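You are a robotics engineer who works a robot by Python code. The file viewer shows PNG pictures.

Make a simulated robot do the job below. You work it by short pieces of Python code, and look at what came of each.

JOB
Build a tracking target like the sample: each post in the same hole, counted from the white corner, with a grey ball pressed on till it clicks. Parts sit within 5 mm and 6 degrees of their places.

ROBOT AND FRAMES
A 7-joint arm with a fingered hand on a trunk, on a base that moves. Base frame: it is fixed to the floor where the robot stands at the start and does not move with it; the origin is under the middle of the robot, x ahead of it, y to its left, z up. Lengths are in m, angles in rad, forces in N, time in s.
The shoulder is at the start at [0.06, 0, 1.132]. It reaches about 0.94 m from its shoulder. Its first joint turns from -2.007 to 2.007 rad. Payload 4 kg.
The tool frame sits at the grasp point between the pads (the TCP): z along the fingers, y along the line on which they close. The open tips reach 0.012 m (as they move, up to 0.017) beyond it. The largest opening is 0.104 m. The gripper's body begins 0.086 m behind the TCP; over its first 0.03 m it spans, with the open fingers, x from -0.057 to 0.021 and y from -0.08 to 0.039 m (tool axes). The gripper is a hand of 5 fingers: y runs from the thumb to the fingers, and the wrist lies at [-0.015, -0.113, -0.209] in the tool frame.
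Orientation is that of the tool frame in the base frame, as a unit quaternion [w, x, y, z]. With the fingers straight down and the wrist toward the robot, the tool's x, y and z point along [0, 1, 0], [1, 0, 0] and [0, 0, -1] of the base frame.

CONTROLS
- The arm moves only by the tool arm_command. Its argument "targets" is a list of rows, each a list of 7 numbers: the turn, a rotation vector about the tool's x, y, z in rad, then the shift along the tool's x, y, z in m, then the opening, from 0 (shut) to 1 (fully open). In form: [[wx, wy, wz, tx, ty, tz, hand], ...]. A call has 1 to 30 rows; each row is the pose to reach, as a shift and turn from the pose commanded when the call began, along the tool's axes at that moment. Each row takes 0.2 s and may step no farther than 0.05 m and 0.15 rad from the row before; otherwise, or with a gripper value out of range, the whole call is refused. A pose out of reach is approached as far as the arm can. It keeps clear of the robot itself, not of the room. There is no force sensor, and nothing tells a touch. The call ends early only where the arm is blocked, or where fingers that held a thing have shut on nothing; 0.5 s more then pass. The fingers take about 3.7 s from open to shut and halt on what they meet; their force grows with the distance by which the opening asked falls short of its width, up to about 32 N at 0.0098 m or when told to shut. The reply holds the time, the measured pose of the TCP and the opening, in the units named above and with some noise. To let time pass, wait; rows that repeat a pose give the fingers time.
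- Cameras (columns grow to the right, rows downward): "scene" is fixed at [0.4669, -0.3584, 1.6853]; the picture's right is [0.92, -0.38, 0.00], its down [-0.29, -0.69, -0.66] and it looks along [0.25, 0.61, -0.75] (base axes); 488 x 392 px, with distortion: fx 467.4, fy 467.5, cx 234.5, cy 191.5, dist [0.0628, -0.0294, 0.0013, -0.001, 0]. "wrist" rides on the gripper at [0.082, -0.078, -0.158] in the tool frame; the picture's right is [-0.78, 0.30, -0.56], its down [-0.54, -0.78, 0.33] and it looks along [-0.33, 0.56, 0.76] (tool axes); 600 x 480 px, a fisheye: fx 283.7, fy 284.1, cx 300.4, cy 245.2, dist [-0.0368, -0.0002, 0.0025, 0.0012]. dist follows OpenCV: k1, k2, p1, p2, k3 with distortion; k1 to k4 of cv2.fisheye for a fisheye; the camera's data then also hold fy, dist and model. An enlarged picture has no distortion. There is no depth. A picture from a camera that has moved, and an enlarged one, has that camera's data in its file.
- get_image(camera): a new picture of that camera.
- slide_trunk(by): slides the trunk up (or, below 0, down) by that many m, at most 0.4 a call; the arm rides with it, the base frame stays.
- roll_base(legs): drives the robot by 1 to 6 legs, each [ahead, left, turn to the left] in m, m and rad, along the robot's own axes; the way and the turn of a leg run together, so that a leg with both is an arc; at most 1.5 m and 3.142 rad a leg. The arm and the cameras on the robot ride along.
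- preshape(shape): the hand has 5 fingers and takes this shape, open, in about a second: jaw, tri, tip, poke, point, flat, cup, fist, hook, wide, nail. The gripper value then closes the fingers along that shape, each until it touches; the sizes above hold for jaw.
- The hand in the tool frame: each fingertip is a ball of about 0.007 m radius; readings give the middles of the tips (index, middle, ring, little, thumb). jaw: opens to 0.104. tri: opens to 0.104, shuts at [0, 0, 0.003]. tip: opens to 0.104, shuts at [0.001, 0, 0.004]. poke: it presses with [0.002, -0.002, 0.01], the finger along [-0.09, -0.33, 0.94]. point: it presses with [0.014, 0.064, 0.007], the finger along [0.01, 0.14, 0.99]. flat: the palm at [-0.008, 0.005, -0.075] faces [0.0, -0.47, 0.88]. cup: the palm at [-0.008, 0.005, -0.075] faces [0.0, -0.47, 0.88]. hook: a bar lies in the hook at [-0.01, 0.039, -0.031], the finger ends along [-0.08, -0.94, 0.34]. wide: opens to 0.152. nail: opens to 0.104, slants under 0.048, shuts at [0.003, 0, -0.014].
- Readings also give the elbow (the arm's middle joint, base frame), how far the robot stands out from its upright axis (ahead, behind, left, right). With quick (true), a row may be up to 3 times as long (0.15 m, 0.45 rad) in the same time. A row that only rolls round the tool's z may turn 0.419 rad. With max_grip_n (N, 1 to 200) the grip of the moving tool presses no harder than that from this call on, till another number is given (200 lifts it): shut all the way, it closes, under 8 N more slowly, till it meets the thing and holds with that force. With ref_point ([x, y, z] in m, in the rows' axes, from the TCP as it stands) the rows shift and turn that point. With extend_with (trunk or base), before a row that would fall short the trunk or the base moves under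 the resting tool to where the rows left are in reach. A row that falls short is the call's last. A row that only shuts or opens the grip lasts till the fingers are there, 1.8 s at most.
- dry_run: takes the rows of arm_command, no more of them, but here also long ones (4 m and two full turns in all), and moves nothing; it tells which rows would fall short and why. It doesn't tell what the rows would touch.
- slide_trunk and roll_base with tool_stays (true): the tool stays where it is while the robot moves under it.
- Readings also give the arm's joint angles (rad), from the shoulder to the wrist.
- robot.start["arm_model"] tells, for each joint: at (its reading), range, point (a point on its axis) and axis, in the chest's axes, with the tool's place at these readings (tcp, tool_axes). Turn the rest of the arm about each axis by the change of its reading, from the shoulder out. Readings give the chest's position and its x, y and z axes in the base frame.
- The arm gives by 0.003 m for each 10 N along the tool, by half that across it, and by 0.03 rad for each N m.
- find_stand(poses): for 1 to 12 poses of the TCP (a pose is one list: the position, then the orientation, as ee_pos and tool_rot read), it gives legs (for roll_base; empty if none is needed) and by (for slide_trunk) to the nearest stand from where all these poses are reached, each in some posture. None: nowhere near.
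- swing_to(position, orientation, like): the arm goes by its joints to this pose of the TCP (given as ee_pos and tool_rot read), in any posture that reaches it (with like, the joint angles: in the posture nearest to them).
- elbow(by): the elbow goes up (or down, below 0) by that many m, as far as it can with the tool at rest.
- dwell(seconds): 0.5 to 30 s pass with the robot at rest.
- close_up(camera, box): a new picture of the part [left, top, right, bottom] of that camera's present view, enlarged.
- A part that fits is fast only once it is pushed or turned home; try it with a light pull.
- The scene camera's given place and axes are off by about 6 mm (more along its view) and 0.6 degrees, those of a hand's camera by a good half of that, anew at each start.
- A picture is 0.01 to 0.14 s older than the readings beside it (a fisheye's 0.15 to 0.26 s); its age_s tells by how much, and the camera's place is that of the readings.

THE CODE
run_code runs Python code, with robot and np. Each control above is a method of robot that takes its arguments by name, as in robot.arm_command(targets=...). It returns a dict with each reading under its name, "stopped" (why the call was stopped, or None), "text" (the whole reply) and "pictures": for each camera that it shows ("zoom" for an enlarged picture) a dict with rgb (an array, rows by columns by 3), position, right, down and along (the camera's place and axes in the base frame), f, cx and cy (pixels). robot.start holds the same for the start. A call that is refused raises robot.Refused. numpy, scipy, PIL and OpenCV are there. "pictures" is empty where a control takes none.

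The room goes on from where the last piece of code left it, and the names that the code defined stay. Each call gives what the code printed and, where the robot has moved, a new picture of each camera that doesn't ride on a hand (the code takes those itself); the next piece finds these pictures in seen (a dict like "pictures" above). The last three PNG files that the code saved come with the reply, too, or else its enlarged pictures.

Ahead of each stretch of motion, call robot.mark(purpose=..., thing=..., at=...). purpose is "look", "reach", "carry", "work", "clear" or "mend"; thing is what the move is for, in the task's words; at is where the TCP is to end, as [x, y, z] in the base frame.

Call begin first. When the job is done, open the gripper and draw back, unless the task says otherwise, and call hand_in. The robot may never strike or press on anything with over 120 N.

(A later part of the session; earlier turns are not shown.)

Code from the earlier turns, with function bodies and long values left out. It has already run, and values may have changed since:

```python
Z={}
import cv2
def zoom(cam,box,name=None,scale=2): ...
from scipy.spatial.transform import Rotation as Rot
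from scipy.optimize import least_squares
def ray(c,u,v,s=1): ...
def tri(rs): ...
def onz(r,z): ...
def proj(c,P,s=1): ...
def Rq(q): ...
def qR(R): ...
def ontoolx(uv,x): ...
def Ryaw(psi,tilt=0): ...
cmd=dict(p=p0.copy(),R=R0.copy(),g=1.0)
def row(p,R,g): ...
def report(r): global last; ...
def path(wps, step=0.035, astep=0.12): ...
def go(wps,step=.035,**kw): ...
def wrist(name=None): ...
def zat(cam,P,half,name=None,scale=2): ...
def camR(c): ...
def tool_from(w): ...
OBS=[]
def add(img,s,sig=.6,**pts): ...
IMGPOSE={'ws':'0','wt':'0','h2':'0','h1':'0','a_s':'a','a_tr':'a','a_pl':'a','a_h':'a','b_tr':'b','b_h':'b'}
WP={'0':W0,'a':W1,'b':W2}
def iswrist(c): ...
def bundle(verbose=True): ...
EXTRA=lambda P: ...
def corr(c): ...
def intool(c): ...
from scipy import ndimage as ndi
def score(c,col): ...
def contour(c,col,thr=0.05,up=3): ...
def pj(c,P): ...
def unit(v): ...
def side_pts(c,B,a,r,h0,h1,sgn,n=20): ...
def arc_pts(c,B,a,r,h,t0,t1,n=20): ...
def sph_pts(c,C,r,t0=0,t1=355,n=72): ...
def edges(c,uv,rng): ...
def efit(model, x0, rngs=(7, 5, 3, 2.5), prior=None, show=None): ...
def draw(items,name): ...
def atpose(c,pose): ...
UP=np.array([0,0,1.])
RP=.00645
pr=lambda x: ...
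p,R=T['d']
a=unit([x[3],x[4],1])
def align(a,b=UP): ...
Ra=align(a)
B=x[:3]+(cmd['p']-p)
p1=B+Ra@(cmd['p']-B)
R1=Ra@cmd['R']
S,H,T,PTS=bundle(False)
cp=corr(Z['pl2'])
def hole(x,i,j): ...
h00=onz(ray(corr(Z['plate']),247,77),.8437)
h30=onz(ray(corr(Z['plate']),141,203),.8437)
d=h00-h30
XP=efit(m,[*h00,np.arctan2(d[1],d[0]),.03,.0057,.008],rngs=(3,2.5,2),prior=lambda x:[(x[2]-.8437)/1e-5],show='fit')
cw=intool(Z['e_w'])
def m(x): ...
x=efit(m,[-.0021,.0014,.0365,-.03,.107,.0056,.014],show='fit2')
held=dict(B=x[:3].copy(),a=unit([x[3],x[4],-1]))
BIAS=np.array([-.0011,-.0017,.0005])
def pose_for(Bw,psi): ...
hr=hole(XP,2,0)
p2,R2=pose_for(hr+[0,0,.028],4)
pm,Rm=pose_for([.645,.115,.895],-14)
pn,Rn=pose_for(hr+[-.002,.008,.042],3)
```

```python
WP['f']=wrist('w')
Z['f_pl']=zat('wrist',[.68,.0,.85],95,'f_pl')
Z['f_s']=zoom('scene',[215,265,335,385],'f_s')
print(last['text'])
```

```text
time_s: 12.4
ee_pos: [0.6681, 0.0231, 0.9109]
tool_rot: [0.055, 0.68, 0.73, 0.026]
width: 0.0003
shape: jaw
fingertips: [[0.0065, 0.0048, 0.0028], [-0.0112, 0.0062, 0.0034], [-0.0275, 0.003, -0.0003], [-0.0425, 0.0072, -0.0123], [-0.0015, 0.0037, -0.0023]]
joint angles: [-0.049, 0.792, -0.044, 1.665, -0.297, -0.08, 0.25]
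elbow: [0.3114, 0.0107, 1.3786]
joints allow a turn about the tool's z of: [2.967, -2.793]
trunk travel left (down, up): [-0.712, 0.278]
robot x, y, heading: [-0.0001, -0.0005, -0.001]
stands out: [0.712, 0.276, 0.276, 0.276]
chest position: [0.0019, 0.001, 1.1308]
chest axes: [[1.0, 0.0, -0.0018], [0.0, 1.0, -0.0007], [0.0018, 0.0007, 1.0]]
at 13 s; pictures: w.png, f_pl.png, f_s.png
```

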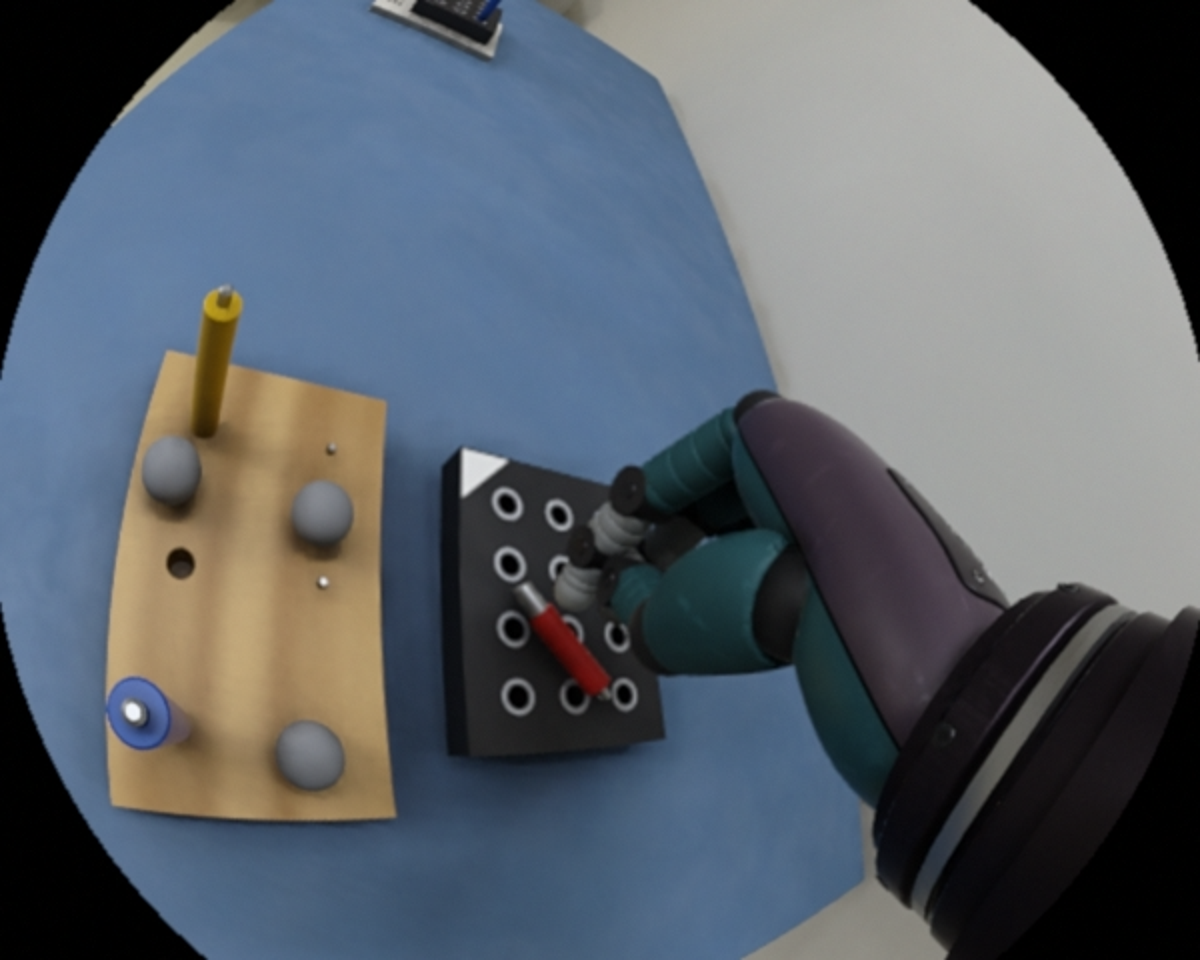

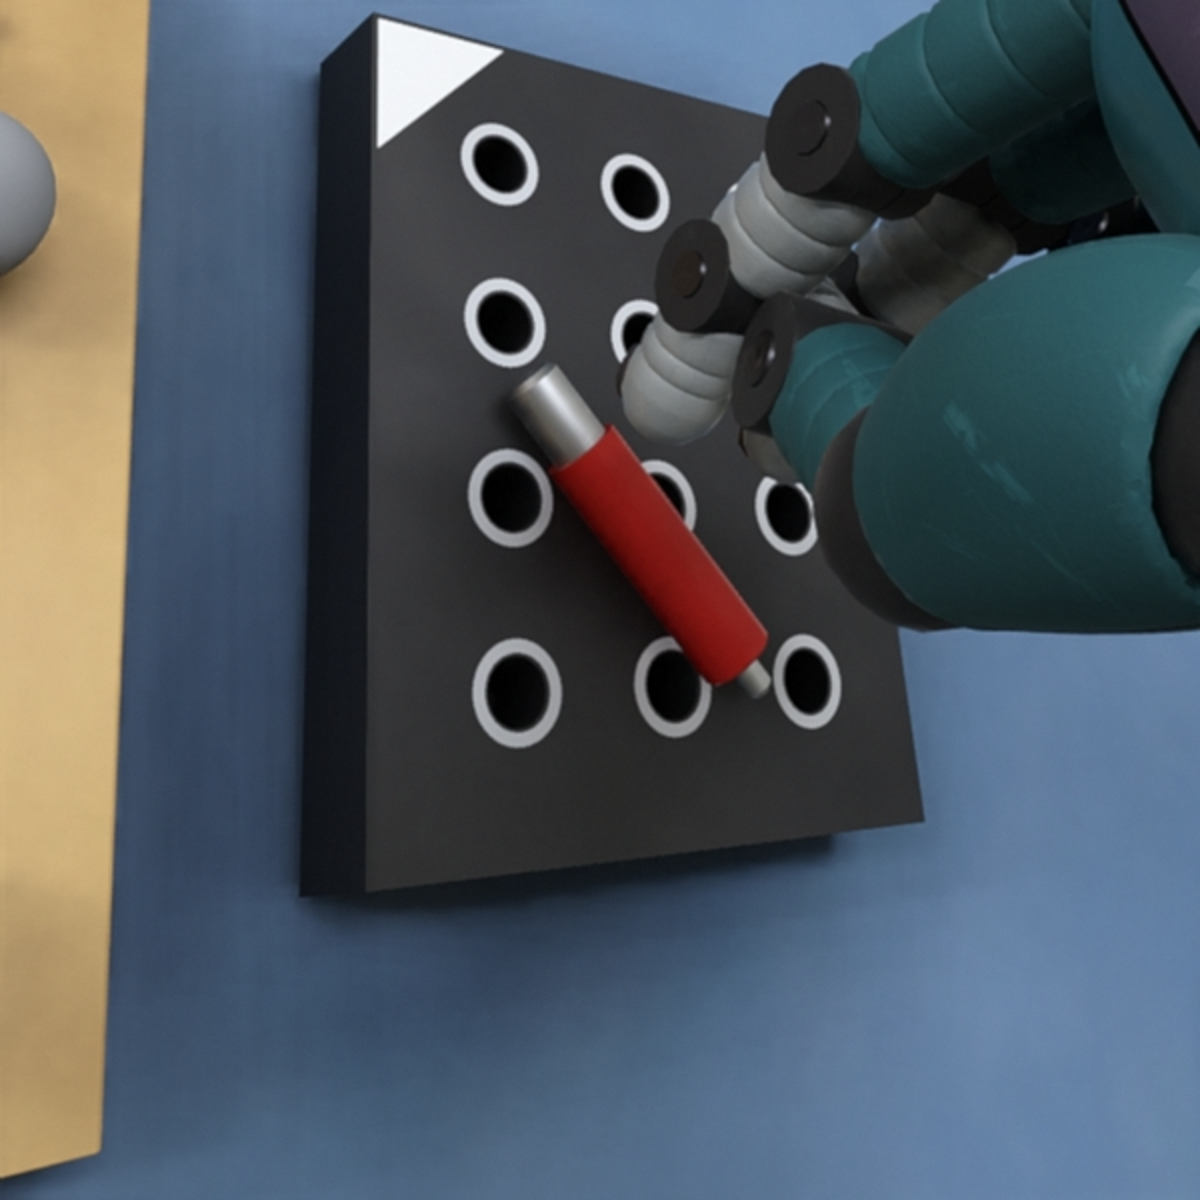

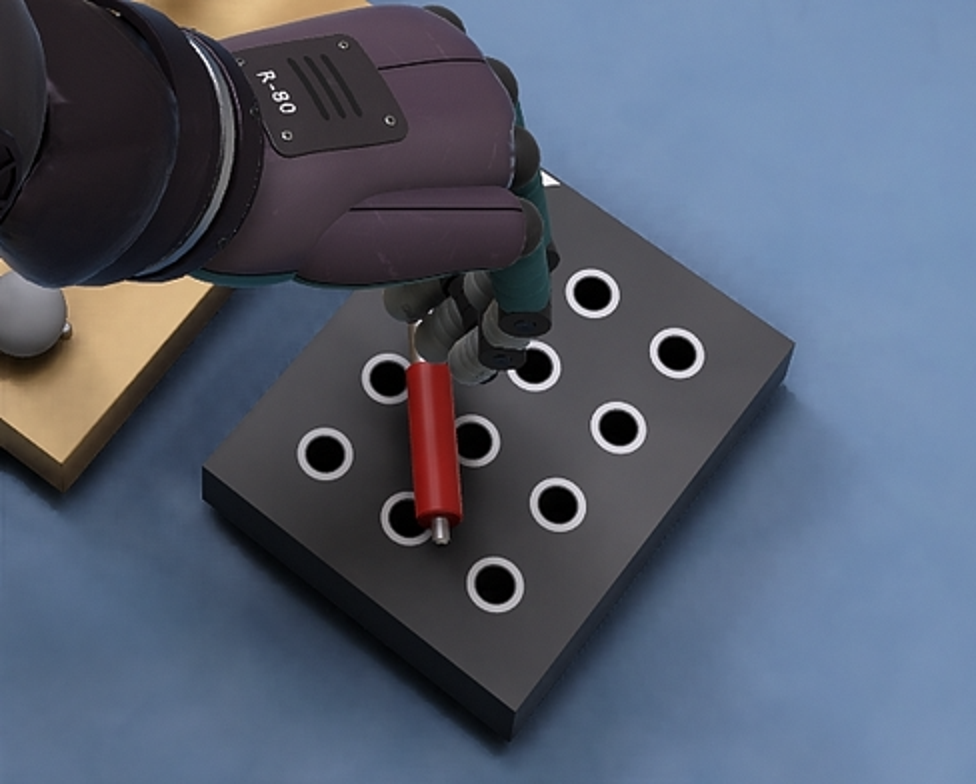

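```python
IMGPOSE.update(f_pl='f',f_s='f',f_w='f')
def ring(c,uv,r0):
    # centre of a white ring by its outer edge
    x=None
    d=ray(c,*uv);P=onz(d,.8445)
    def m(x): return [(c,arc_pts(c,np.array([x[0],x[1],.8445]),UP,r,0,0,350,36)) for r in(x[2],x[2]*.715)]
    import io,contextlib
    with contextlib.redirect_stdout(io.StringIO()): x=efit(m,[P[0],P[1],r0],rngs=(3,2.5,2))
    return pj(c,[x[0],x[1],.8445])[0]
for i in range(4):
    for j in range(3): add('pl2',1,.3,**{f'h{i}{j}':pj(cp,hole(XP,i,j))[0]})
cf=corr(Z['f_pl'])
for k,uv in dict(h00=(499,164),h01=(635,192),h10=(504,323),h20=(511,497),h30=(517,693),h31=(672,686),h32=(807,681)).items():
    q=ring(cf,np.array(uv)/2-.25,.0079); add('f_pl',1,.3,**{k:q})
add('f_pl',2,wc=(378,18),wc2=(505,51))
add('f_s',2,Ts2=(343,45),Ts3=(390,120),Ts4=(287,135))
EXTRA=lambda P:[(P[a][2]-P['c1'][2])/.0003 for a in('c2','c3','c4')]+[(P[a][2]-P['s00'][2])/.0003 for a in('s30','s31','s02')]+[(P[f'h{i}{j}'][2]-P['h00'][2])/.0001 for i in range(4) for j in range(3)]
S,H,T,PTS=bundle()
robot.mark(purpose='mend',thing='red post',at=[.668,-.015,.855])
r=robot.preshape(shape='tip'); cmd['g']=1.;report(r)
wrist('w')
Z['g_s']=zoom('scene',[200,250,335,365],'g_s')
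Z['g_w']=zoom('wrist',[240,180,440,380],'g_w')
```

```text
scene [ 0.9933 10.8531 -0.114 ] [ 0.5423 -0.452   0.3235] HE [ 0.7326 -0.2931 -1.141 ] [-0.019  -0.0467 -0.0455]
0 [0.2143 0.1244 0.3722] [-0.0225  0.0185 -0.0292]
a [-0.8267  0.0498 -0.601 ] [ 0.0883 -0.0489  0.2057]
b [-1.3576  0.9654 -0.3073] [-0.0377  0.0197 -0.0483]
c [ 0.463  -0.9691  0.9936] [ 0.0186 -0.0699  0.0037]
d [-0.0539  0.4289 -0.4405] [-0.0263  0.0147 -0.0132]
e [ 0.4484 -0.4689 -0.0005] [-0.0091  0.0745  0.0043]
f [ 0.507  -0.1884  0.1614] [ 0.0082 -0.011  -0.032 ]
rms 0.49880236969180697 [('c_tr', 'yelpin', array([-0.3, -3.8]))]
A [0.6328 0.1712 0.8552] [0.6 0.7 1. ]
B [0.6595 0.1137 0.8552] [0.6 0.7 0.9]
Ts1 [-0.0005 -0.0269 -0.1297] [1.  0.6 1.6]
Ts2 [-0.0006  0.0002 -0.1153] [0.9 0.6 1.5]
Ts3 [-0.0253  0.0001 -0.1154] [0.9 0.6 1.5]
Ts4 [-0.0253 -0.0263 -0.131 ] [0.9 0.6 1.5]
bluepin [0.561  0.1192 0.9537] [0.5 0.7 0.9]
c1 [0.5205 0.1262 0.8415] [0.5 0.7 1. ]
c2 [0.576  0.0316 0.8415] [0.6 0.8 1. ]
c3 [0.7313 0.1227 0.8414] [0.7 0.7 1. ]
c4 [0.6756 0.2174 0.8416] [0.6 0.7 1. ]
h00 [0.7259 0.0475 0.8449] [0.6 0.7 0.9]
h01 [0.7402 0.021  0.8448] [0.7 0.8 0.9]
h02 [ 0.7545 -0.0056  0.8449] [0.7 0.8 0.9]
h10 [0.6994 0.0331 0.8449] [0.6 0.7 0.9]
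h11 [0.7137 0.0066 0.8449] [0.6 0.8 0.9]
h12 [ 0.728  -0.0199  0.8449] [0.7 0.8 0.9]
h20 [0.6729 0.0187 0.8449] [0.6 0.7 0.9]
h21 [ 0.6872 -0.0077  0.8449] [0.6 0.8 0.9]
h22 [ 0.7015 -0.0343  0.8449] [0.7 0.8 0.9]
h30 [0.6464 0.0044 0.8449] [0.6 0.7 0.9]
h31 [ 0.6607 -0.0221  0.8449] [0.6 0.8 0.9]
h32 [ 0.675  -0.0486  0.8449] [0.6 0.8 0.9]
pc2 [0.6127 0.0145 0.8445] [0.6 0.8 1. ]
pin1 [0.6912 0.1281 0.8452] [0.6 0.7 1. ]
pin2 [0.641  0.0986 0.8455] [0.6 0.7 0.9]
redpin [0.6115 0.1487 0.8931] [0.5 0.7 0.9]
s00 [1.2997 0.4913 0.8569] [1.9 1.4 1.5]
s02 [1.3266 0.4374 0.8569] [1.9 1.4 1.5]
s12 [1.2998 0.4239 0.8569] [1.8 1.4 1.5]
s21 [1.2592 0.4374 0.857 ] [1.7 1.3 1.5]
s30 [1.2188 0.4508 0.8569] [1.6 1.3 1.5]
s31 [1.2322 0.424  0.857 ] [1.6 1.3 1.5]
sbb [1.2454 0.3969 0.9761] [1.5 1.3 1.4]
srb [1.2458 0.4643 0.9158] [1.7 1.3 1.4]
wc [0.7357 0.0798 0.8446] [0.7 0.7 1. ]
wc2 [0.7475 0.0574 0.8448] [0.7 0.8 1. ]
yelpin [0.6617 0.1781 0.9234] [0.6 0.6 0.9]
t 13.9 stopped None pos [0.6681, 0.0229, 0.9108] err mm [-1.7052 -1.8213  3.4788] roterr deg [-0.1047 -0.1819 -0.1869] w 0.0957
 tips [[0.005, 0.0541, 0.0035], [-0.0093, -0.0039, -0.044], [-0.0248, -0.0076, -0.0525], [-0.0366, -0.009, -0.0593], [-0.0031, -0.0567, 0.0029]] q [-0.049, 0.792, -0.045, 1.665, -0.297, -0.08, 0.25]
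at 14 s; pictures: scene, w.png, g_s.png, g_w.png
```

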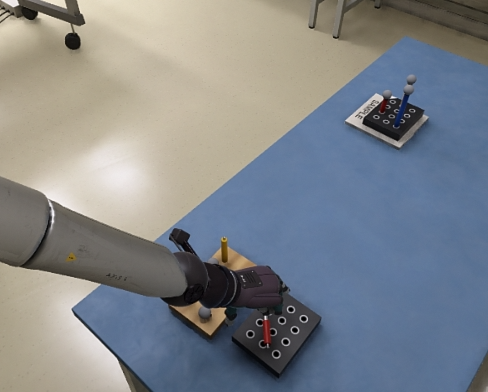

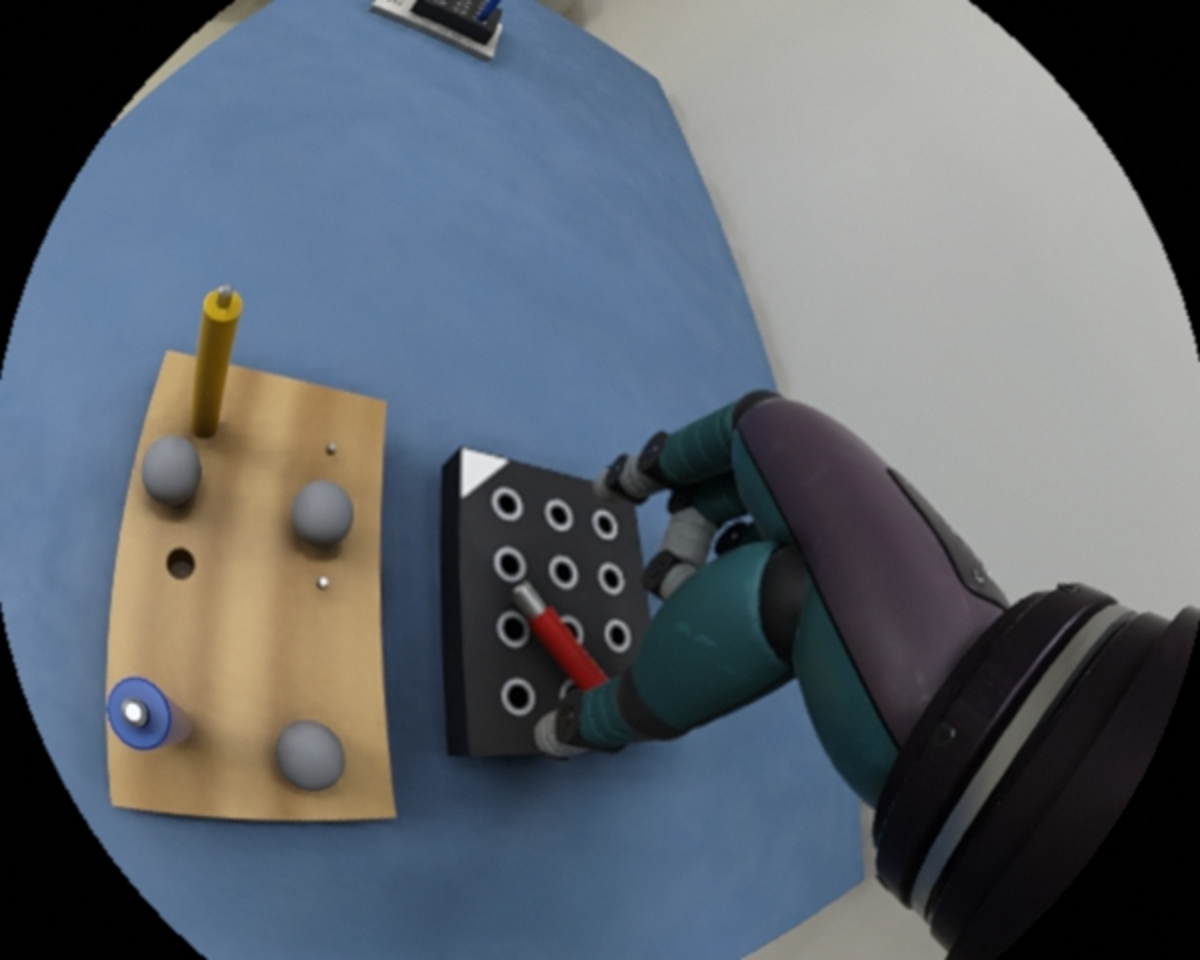

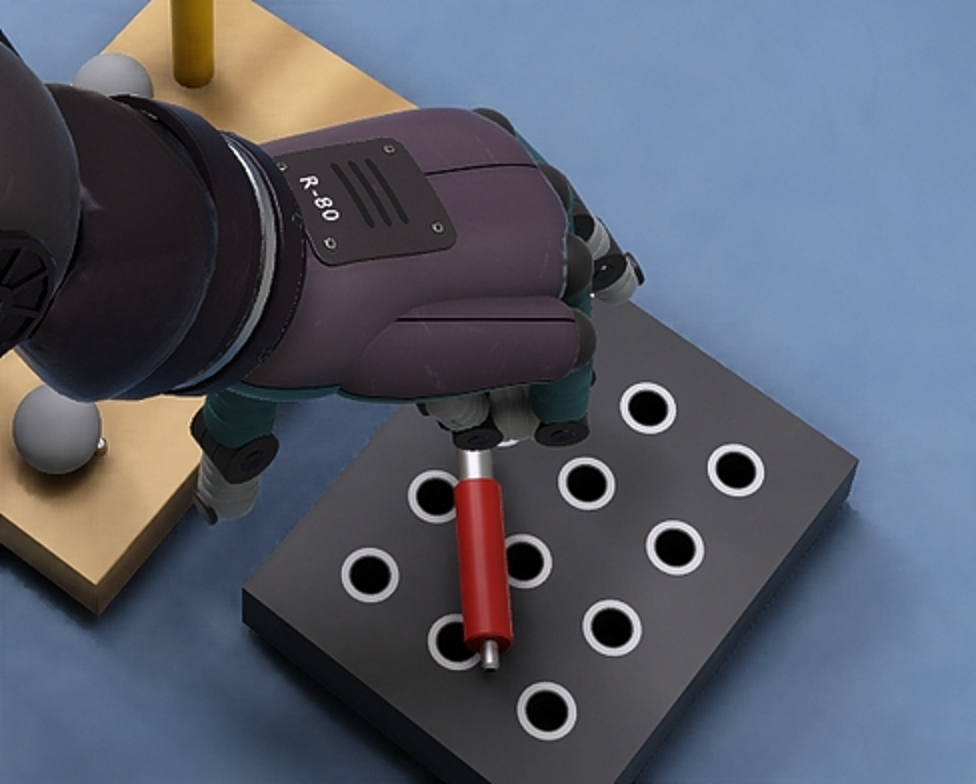

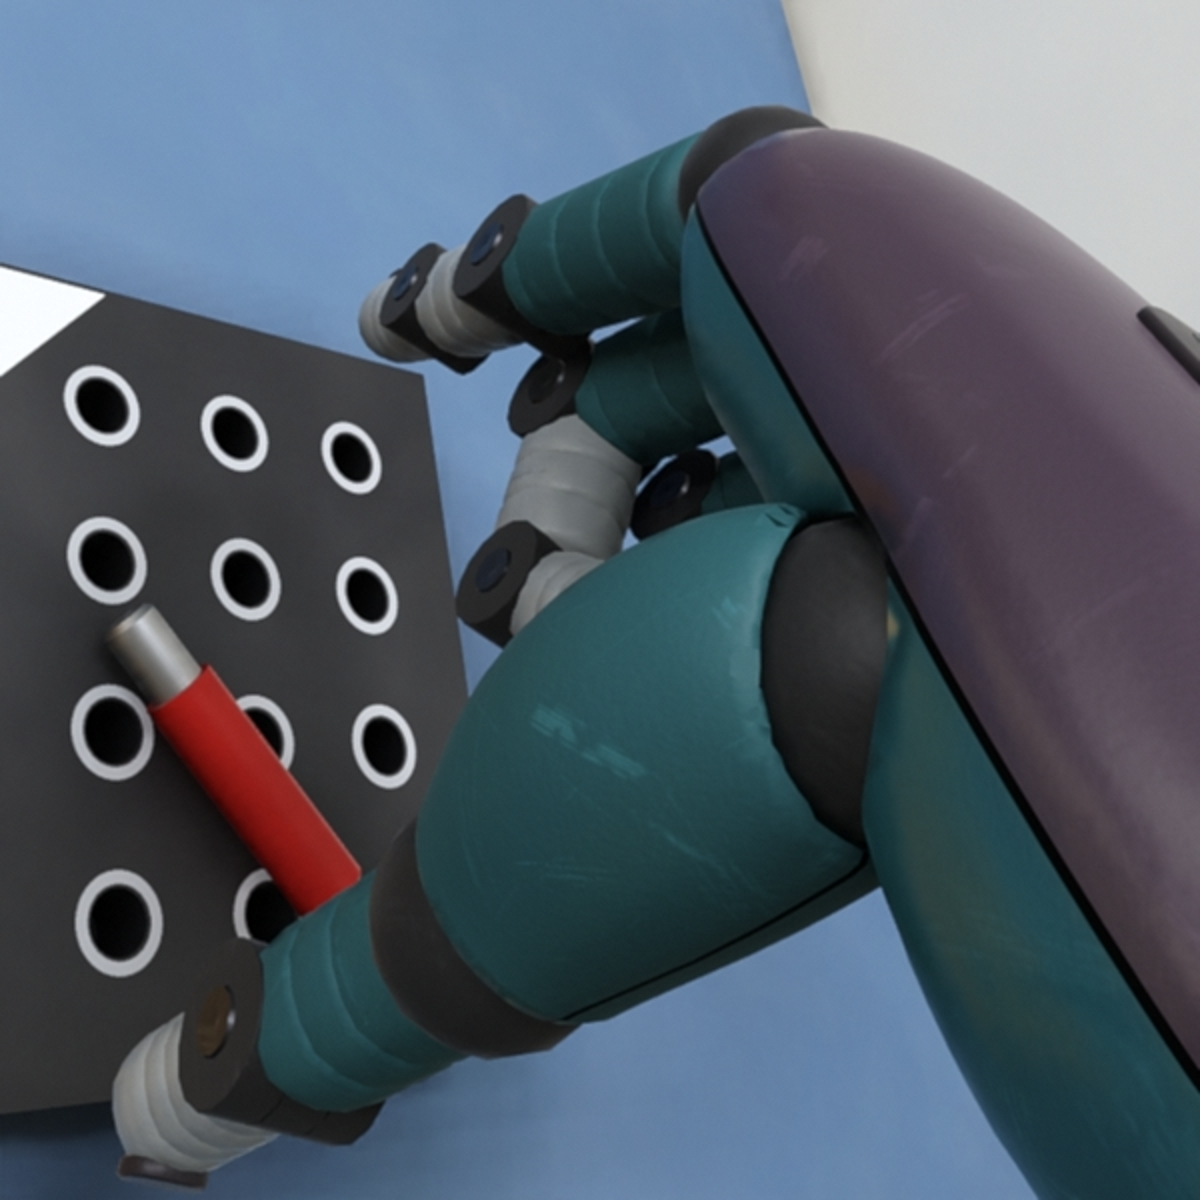

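```python
cw=atpose(Z['f_w'],T['f']);csn=corr(Z['g_s'])
ZP=PTS['h20'][2]
B0=onz(ray(cw,487,602,2),ZP+.0065);E0=onz(ray(cw,825,1048,2),ZP+.0065);print(B0,E0,np.linalg.norm(E0-B0))
def ax(t,e): return np.array([np.cos(t)*np.cos(e),np.sin(t)*np.cos(e),np.sin(e)])
def m(x):
    B=x[:3];a=ax(x[3],x[4]);r=x[5]
    return [(c,side_pts(c,B,a,r,.002,.043,s)) for c in(cw,csn) for s in(1,-1)]+[(c,arc_pts(c,B,a,r,0,-45,45,10)) for c in(cw,csn)]
d=E0-B0
xl=efit(m,[*B0,np.arctan2(d[1],d[0]),0,RP],show='fit');print(np.degrees(xl[3]))
ct=intool(Z['g_w'])
def onx(r,x): o,d=r;return o+d*(x-o[0])/d[0]
print('mid PIP',onx(ray(ct,545,382,2),-.003),'mid DIP',onx(ray(ct,492,570,2),-.003),'ring PIP',onx(ray(ct,670,492,2),-.021))
p,R=T['f']
for uv in[(563,433),(478,438)]:
    o,d=ray(csn,*uv,2);print('little',onx((R.T@(o-p),R.T@d),-.051),onx((R.T@(o-p),R.T@d),-.047))
psi=np.degrees(xl[3])+90
rows=[row(q,Ryaw(a,t),.25) for q,a,t in [([.67,-.015,.885],psi,-28),([.67,-.015,.856],psi,-28),([.67,-.015,.89],psi,-28),([.672,0,.915],20,5),([.672,.01,.915],50,35),([.673,.019,.91],54,62),([.673,.019,.875],54,62)]]
print(robot.dry_run(targets=rows)['text'])
```

```text
[0.685  0.013  0.8514] [ 0.6695 -0.0292  0.8514] 0.04498259316899089
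fit [ 0.6829  0.0148  0.8551 -1.9337  0.0061  0.0064] sd(1px) [ 0.2153  0.3058  0.4398 11.4327 16.8126  0.0293] med 0.2 n 99
-110.7907700884242
mid PIP [-0.003   0.0346 -0.0295] mid DIP [-0.003   0.0055 -0.0292] ring PIP [-0.021   0.0255 -0.037 ]
little [-0.051   0.0154 -0.0418] [-0.047   0.0172 -0.0332]
little [-0.051  -0.0071 -0.0611] [-0.047  -0.0056 -0.0527]
every row is in reach
fingertips at the last pose, as now bent (base frame): [[0.707, 0.063, 0.873], [0.641, 0.036, 0.906], [0.638, 0.032, 0.923], [0.637, 0.031, 0.936], [0.638, -0.032, 0.877]]
at 14 s; pictures: scene, fit.png
```

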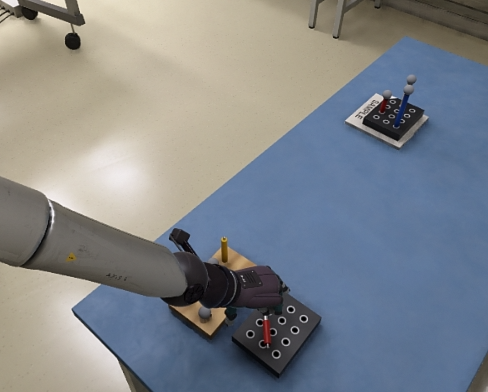

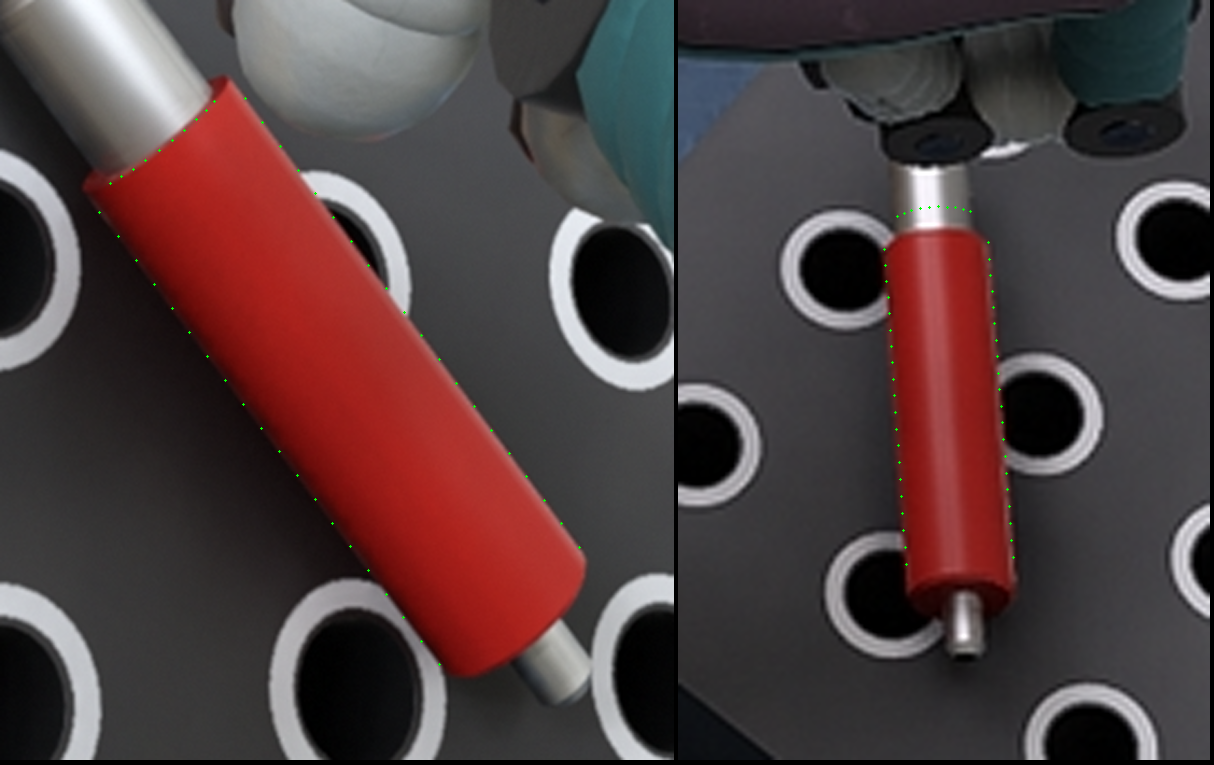

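```python
def fitlying(cs,x0,show=None):
    def m(x):
        B=np.array([x[0],x[1],ZP+RP]);a=ax(x[2],0)
        return [(c,side_pts(c,B,a,RP,.002,.04,s)) for c in cs for s in(1,-1)]+[(c,arc_pts(c,B,a,RP,0,-45,45,10)) for c in cs]
    return efit(m,x0,show=show)
x0=[.6848,.013,-1.925]
fitlying([cw],x0);fitlying([corr(Z['f_s'])],x0)
fitlying([atpose(Z['g_w'],T['f'])],x0);fitlying([csn],x0)
Z['g_s2']=zoom('scene',[230,300,310,364])
xl=fitlying([corr(Z['g_s2'])],x0,'fit')
```

```text
fit [ 0.685   0.0134 -1.9216] sd(1px) [0.1096 0.1335 4.8853] med 0.71 n 50
fit [ 0.6824  0.0137 -1.9234] sd(1px) [ 0.355   0.4266 14.3156] med 0.33 n 50
fit [ 0.6829  0.0141 -1.9251] sd(1px) [ 0.2571  0.2211 10.1336] med 0.26 n 50
fit [ 0.6828  0.0138 -1.931 ] sd(1px) [ 0.259   0.2099 12.0412] med 0.19 n 50
fit [ 0.6828  0.0138 -1.9294] sd(1px) [0.1459 0.1203 6.966 ] med 0.2 n 50
at 14 s; pictures: fit.png
```

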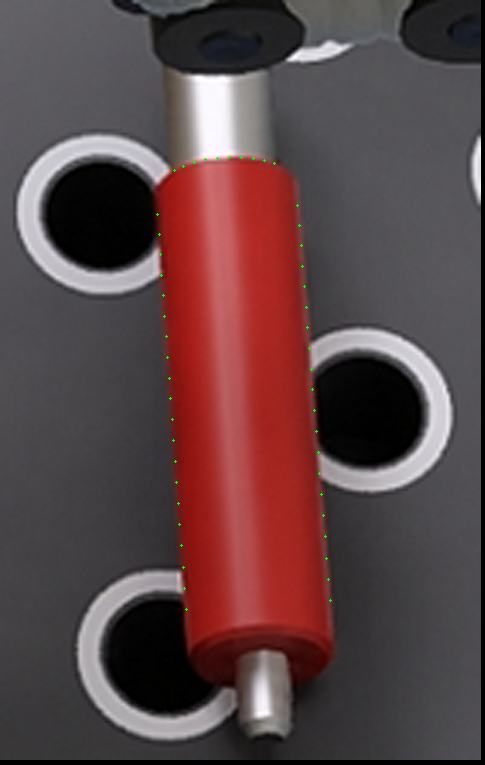

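```python
al=ax(-1.927,0);Bl=np.array([.6828,.0139,ZP+RP]);G=Bl+.027*al
psi=np.degrees(-1.927)+90
Rg=Ryaw(psi,-30);PIN=np.array([.001,0,.0035])
BIAS=np.array([-.0013,-.0017,.002])
ph=G+[0,0,.022]-Rg@PIN-BIAS
robot.mark(purpose='mend',thing='red post',at=list(map(float,ph-[0,0,.021])))
go([(ph+[0,0,.012],Rg,.3,-8),(ph,Rg,.25,-3)],max_grip_n=6)
WP['h']=wrist('w')
Z['h_w']=zat('wrist',G+[0,0,.01],60,'h_w')
Z['h_s']=zoom('scene',[200,285,335,392],'h_s')
```

```text
t 17.6 stopped None pos [0.6723, -0.0142, 0.8755] err mm [-1.4723 -2.043   1.6378] roterr deg [-0.1763  0.0775  0.0948] w 0.0241
 tips [[0.0, 0.02, 0.0046], [-0.0095, -0.0047, -0.0472], [-0.0248, -0.0076, -0.0548], [-0.0365, -0.008, -0.0619], [0.0003, -0.0212, 0.0041]] q [0.536, 0.997, 0.489, 1.637, -0.281, -0.131, 0.419]
at 18 s; pictures: scene, w.png, h_w.png, h_s.png
```

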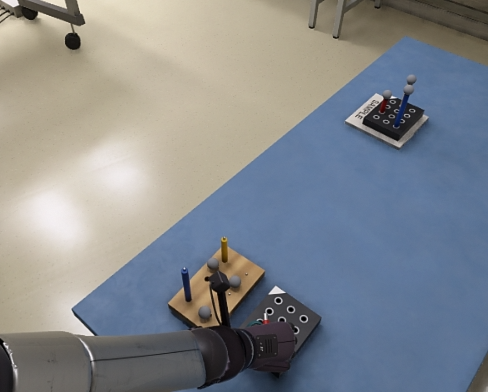

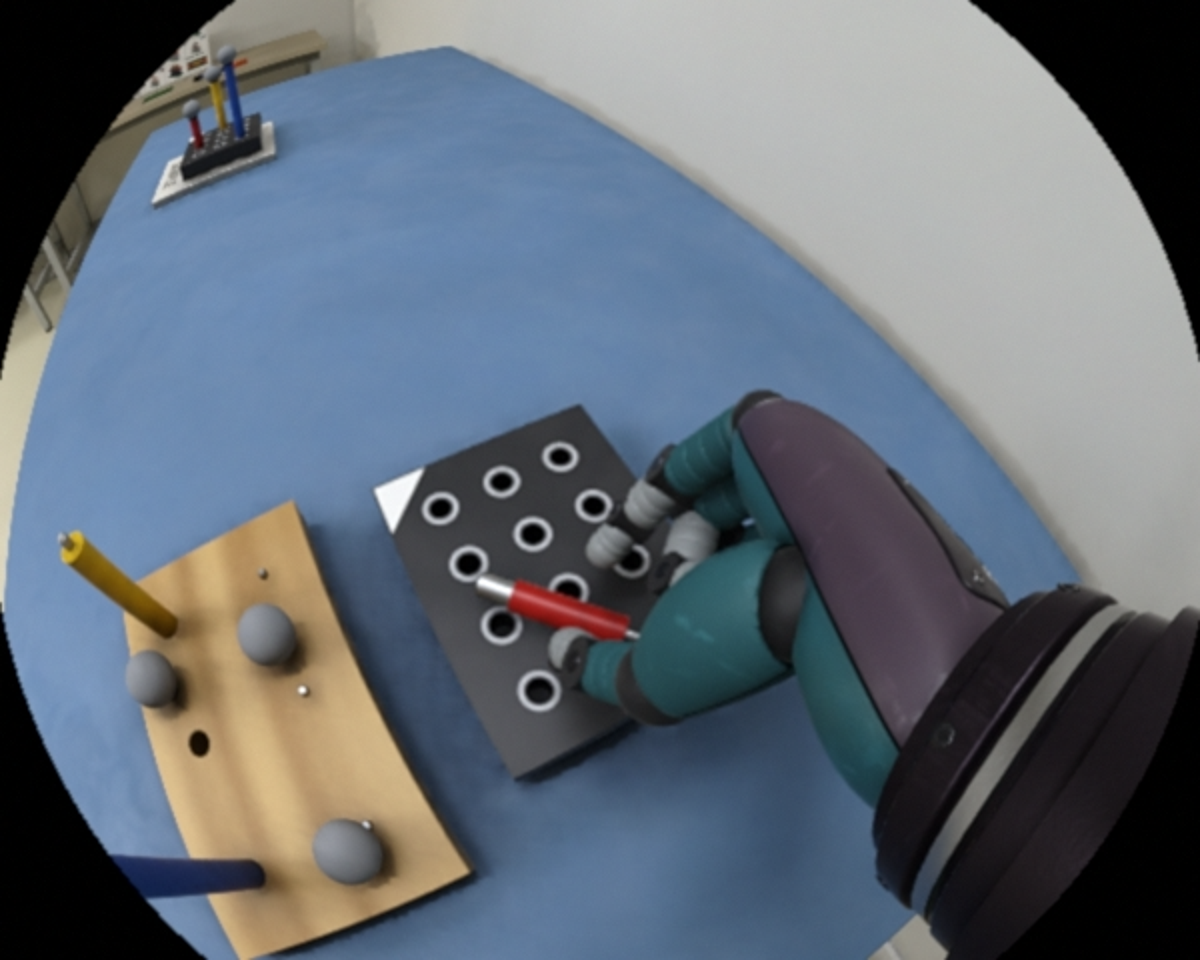

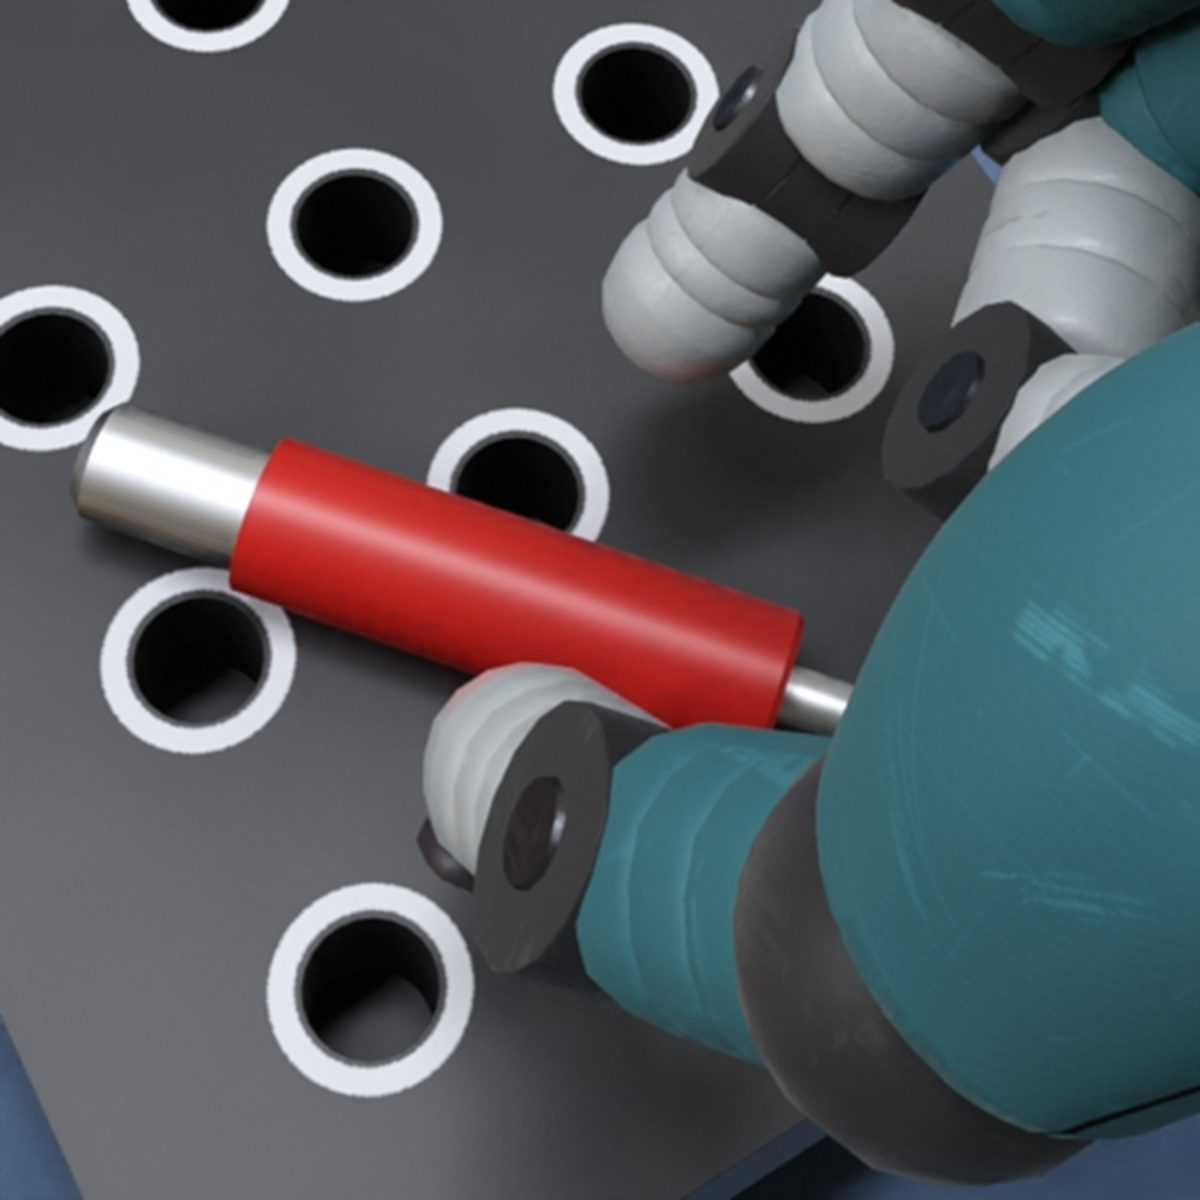

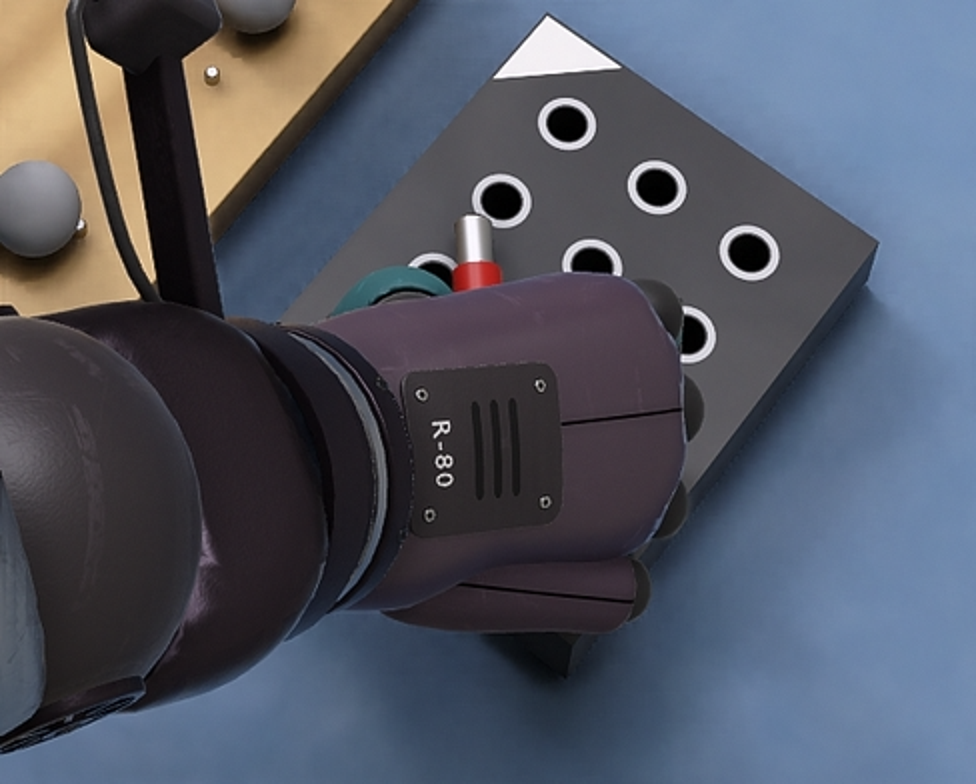

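```python
import io,contextlib
def quiet(f,*a,**k):
    with contextlib.redirect_stdout(io.StringIO()): return f(*a,**k)
def addrings(name,key,minfrac=.6):
    c=corr(Z[name]);IMGPOSE[name]=key;got=[]
    g=cv2.GaussianBlur(c['rgb'].astype(np.float32),(0,0),.8);c['_g']=g;gr=g.min(2)
    Hh,Ww=gr.shape
    def samp(uv): return ndi.map_coordinates(gr,[uv[:,1],uv[:,0]],order=1,cval=0)
    ks=[f'h{i}{j}' for i in range(4) for j in range(3)]
    U={k:[arc_pts(c,PTS[k],UP,r,0,0,350,36) for r in(.0045,.0068,.0092)] for k in ks}
    def vis(k,d): a,b,e=[samp(u+d) for u in U[k]];return (b-a>70)&(b-e>45)&(a>0)&(e>0)
    best=max(((sum(vis(k,np.array([du,dv])).sum() for k in ks),du,dv) for du in range(-24,25,2) for dv in range(-24,25,2)))
    for k in ks:
        b=max(((vis(k,np.array([best[1]+du,best[2]+dv])).sum()-.01*(du*du+dv*dv),best[1]+du,best[2]+dv) for du in range(-5,6) for dv in range(-5,6)))
        v=vis(k,np.array(b[1:]))
        if v.mean()<minfrac: continue
        x=np.array(b[1:],float);uu=[arc_pts(c,PTS[k],UP,r,0,0,350,36) for r in(.00568,.0079)]
        for rng in(3.5,2.5,2):
            E=[edges(c,u+x,rng) for u in uu]
            x=least_squares(lambda x:np.concatenate([((u+x-e)*n).sum(1)[ok&v] for u,(e,n,ok) in zip(uu,E)]),x,loss='soft_l1').x
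        add(name,1,.3,**{k:pj(c,PTS[k])[0]+x});got.append((k,x.round(1)))
    print(name,got)
def locate(key):
    p,R=tool_from(WP[key]);ob=[o for o in OBS if IMGPOSE.get(o[0])==key and (iswrist(Z[o[0]])!=(o[1][0]=='T')) and o[1] in PTS]
    def pose(x): return p+x[:3],Rot.from_rotvec(x[3:]).as_matrix()@R
    def res(x):
        P=pose(x);r=[]
        for im,k,u,v,s in ob: r+=list(((pj(atpose(Z[im],P),PTS[k]) if k[0]!='T' else pj(corr(Z[im]),P[0]+P[1]@PTS[k]))[0]-[u,v])/s)
        return np.r_[r,x[:3]/.001,x[3:]/.002]
    s=least_squares(res,np.zeros(6),x_scale=.001,loss='soft_l1',f_scale=2);T[key]=pose(s.x)
    print('locate',key,'vs reading',s.x[:3]*1e3,np.degrees(s.x[3:]),'rms',s.fun.std().round(2),'vs cmd',(T[key][0]-cmd['p'])*1e3)
    return T[key]
Z['h_pl']=zat('wrist',[.70,.01,.85],90)
addrings('h_w','h');addrings('h_pl','h')
IMGPOSE['h_s']='h';add('h_s',2,Ts1=(421,395),Ts2=(540,385),Ts3=(545,502),Ts4=(430,515))
S,H,T,PTS=bundle(False);p,R=locate('h');ZP=PTS['h20'][2];print(H[0],ZP)
cw=atpose(Z['h_w'],T['h'])
xl=fitlying([cw],xl)
ct=intool(Z['h_w'])
xi=efit(lambda x:[(ct,sph_pts(ct,x[:3],x[3],50,200,30))],[.0005,.02,.004,.007],rngs=(12,7,4,3),prior=lambda x:[(x[2]-.004)/1e-4])
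xt=efit(lambda x:[(ct,sph_pts(ct,x[:3],x[3],160,280,30))],[.0005,-.021,.0035,.008],rngs=(12,7,4,3),prior=lambda x:[(x[2]-.0035)/1e-4])
draw([(ct,sph_pts(ct,xi[:3],xi[3])),(ct,sph_pts(ct,xt[:3],xt[3]))],'fit')
al=ax(xl[2],0);G=np.array([xl[0],xl[1],ZP+RP])+.027*al
print('G',G,'pinch now',p+R@np.array([.0005,0,.004]),'axis in tool',R.T@al)
```

```text
h_w [('h10', array([-10.5,   3.9])), ('h11', array([-10.9,   3.6])), ('h12', array([-10.8,   3.1])), ('h20', array([-12. ,   4.6])), ('h21', array([-11.2,   3.5])), ('h22', array([-10.6,   3.8])), ('h30', array([-12.4,   4.5]))]
h_pl [('h00', array([-6.9,  2.2])), ('h01', array([-6.5,  2. ])), ('h02', array([-6.5,  1.8])), ('h10', array([-7.2,  2.4])), ('h11', array([-6.9,  2.2])), ('h12', array([-6.8,  1.8])), ('h20', array([-7.5,  2.8])), ('h21', array([-7. ,  2.1])), ('h22', array([-6.7,  2.3])), ('h30', array([-7.8,  2.8]))]
locate h vs reading [ 0.327  -0.849   0.2068] [ 0.004   0.0365 -0.0124] rms 0.34 vs cmd [-1.7603 -2.075   0.7045]
[ 0.0829 -0.0783 -0.1601] 0.8460487429819527
fit [ 0.682   0.015  -1.9285] sd(1px) [0.1024 0.0732 4.2998] med 0.38 n 47
fit [0.0018 0.0194 0.004  0.0056] sd(1px) [0.1274 0.3115 0.1    0.1989] med 0.5 n 31
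fit [ 0.0006 -0.0198  0.0035  0.0074] sd(1px) [0.215  0.0886 0.1    0.1685] med 0.2 n 31
G [ 0.6725 -0.0102  0.8525] pinch now [ 0.6728 -0.012   0.8713] axis in tool [-0.8676 -0.0055 -0.4973]
at 18 s; pictures: fit.png
```

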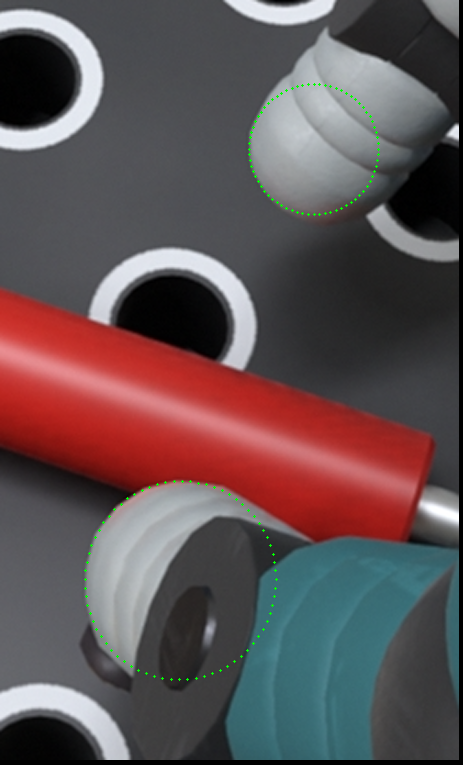

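```python
pg=cmd['p']+[-.0003,.0017,-.0184]
robot.mark(purpose='mend',thing='red post',at=list(map(float,pg)))
go([(pg,None,.22,.007)])
go([(None,None,0)],max_grip_n=6)
WP['i']=wrist()
Z['i_w']=zat('wrist',G+[0,0,.005],60,'i_w')
Z['i_pl']=zat('wrist',[.70,.01,.85],90)
addrings('i_pl','i');locate('i')
```

```text
t 18.7 stopped None pos [0.6713, -0.0115, 0.8578] err mm [-2.1723 -1.043   2.3378] roterr deg [-0.1131 -0.0134  0.0779] w 0.0227
 tips [[0.0003, 0.0185, 0.0038], [-0.0095, -0.0047, -0.0472], [-0.0248, -0.0076, -0.0548], [-0.0365, -0.008, -0.0619], [0.001, -0.0196, 0.0029]] q [0.522, 1.037, 0.475, 1.627, -0.281, -0.162, 0.412]
t 20.3 stopped None pos [0.6711, -0.0111, 0.8575] err mm [-2.3723 -0.643   2.0378] roterr deg [-0.1131 -0.0134  0.0779] w 0.0052
 tips [[0.001, 0.0103, 0.0036], [-0.0089, -0.0038, -0.0535], [-0.0254, -0.0072, -0.061], [-0.0361, -0.008, -0.0668], [0.0025, -0.0119, 0.0025]] q [0.522, 1.037, 0.475, 1.627, -0.281, -0.162, 0.412]
i_pl [('h00', array([ 4.4, -0.9])), ('h01', array([ 4., -1.])), ('h02', array([ 3.5, -0.9])), ('h10', array([ 4.5, -1.3])), ('h11', array([ 4.3, -1.2])), ('h12', array([ 3.9, -1.1])), ('h20', array([ 5.2, -1.7])), ('h30', array([ 5.4, -2. ]))]
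locate i vs reading [-0.4312  1.1702  0.0201] [ 0.0023 -0.0233 -0.0597] rms 0.37 vs cmd [-2.0022 -0.1754  1.2096]
at 20 s; pictures: scene, i_w.png
```

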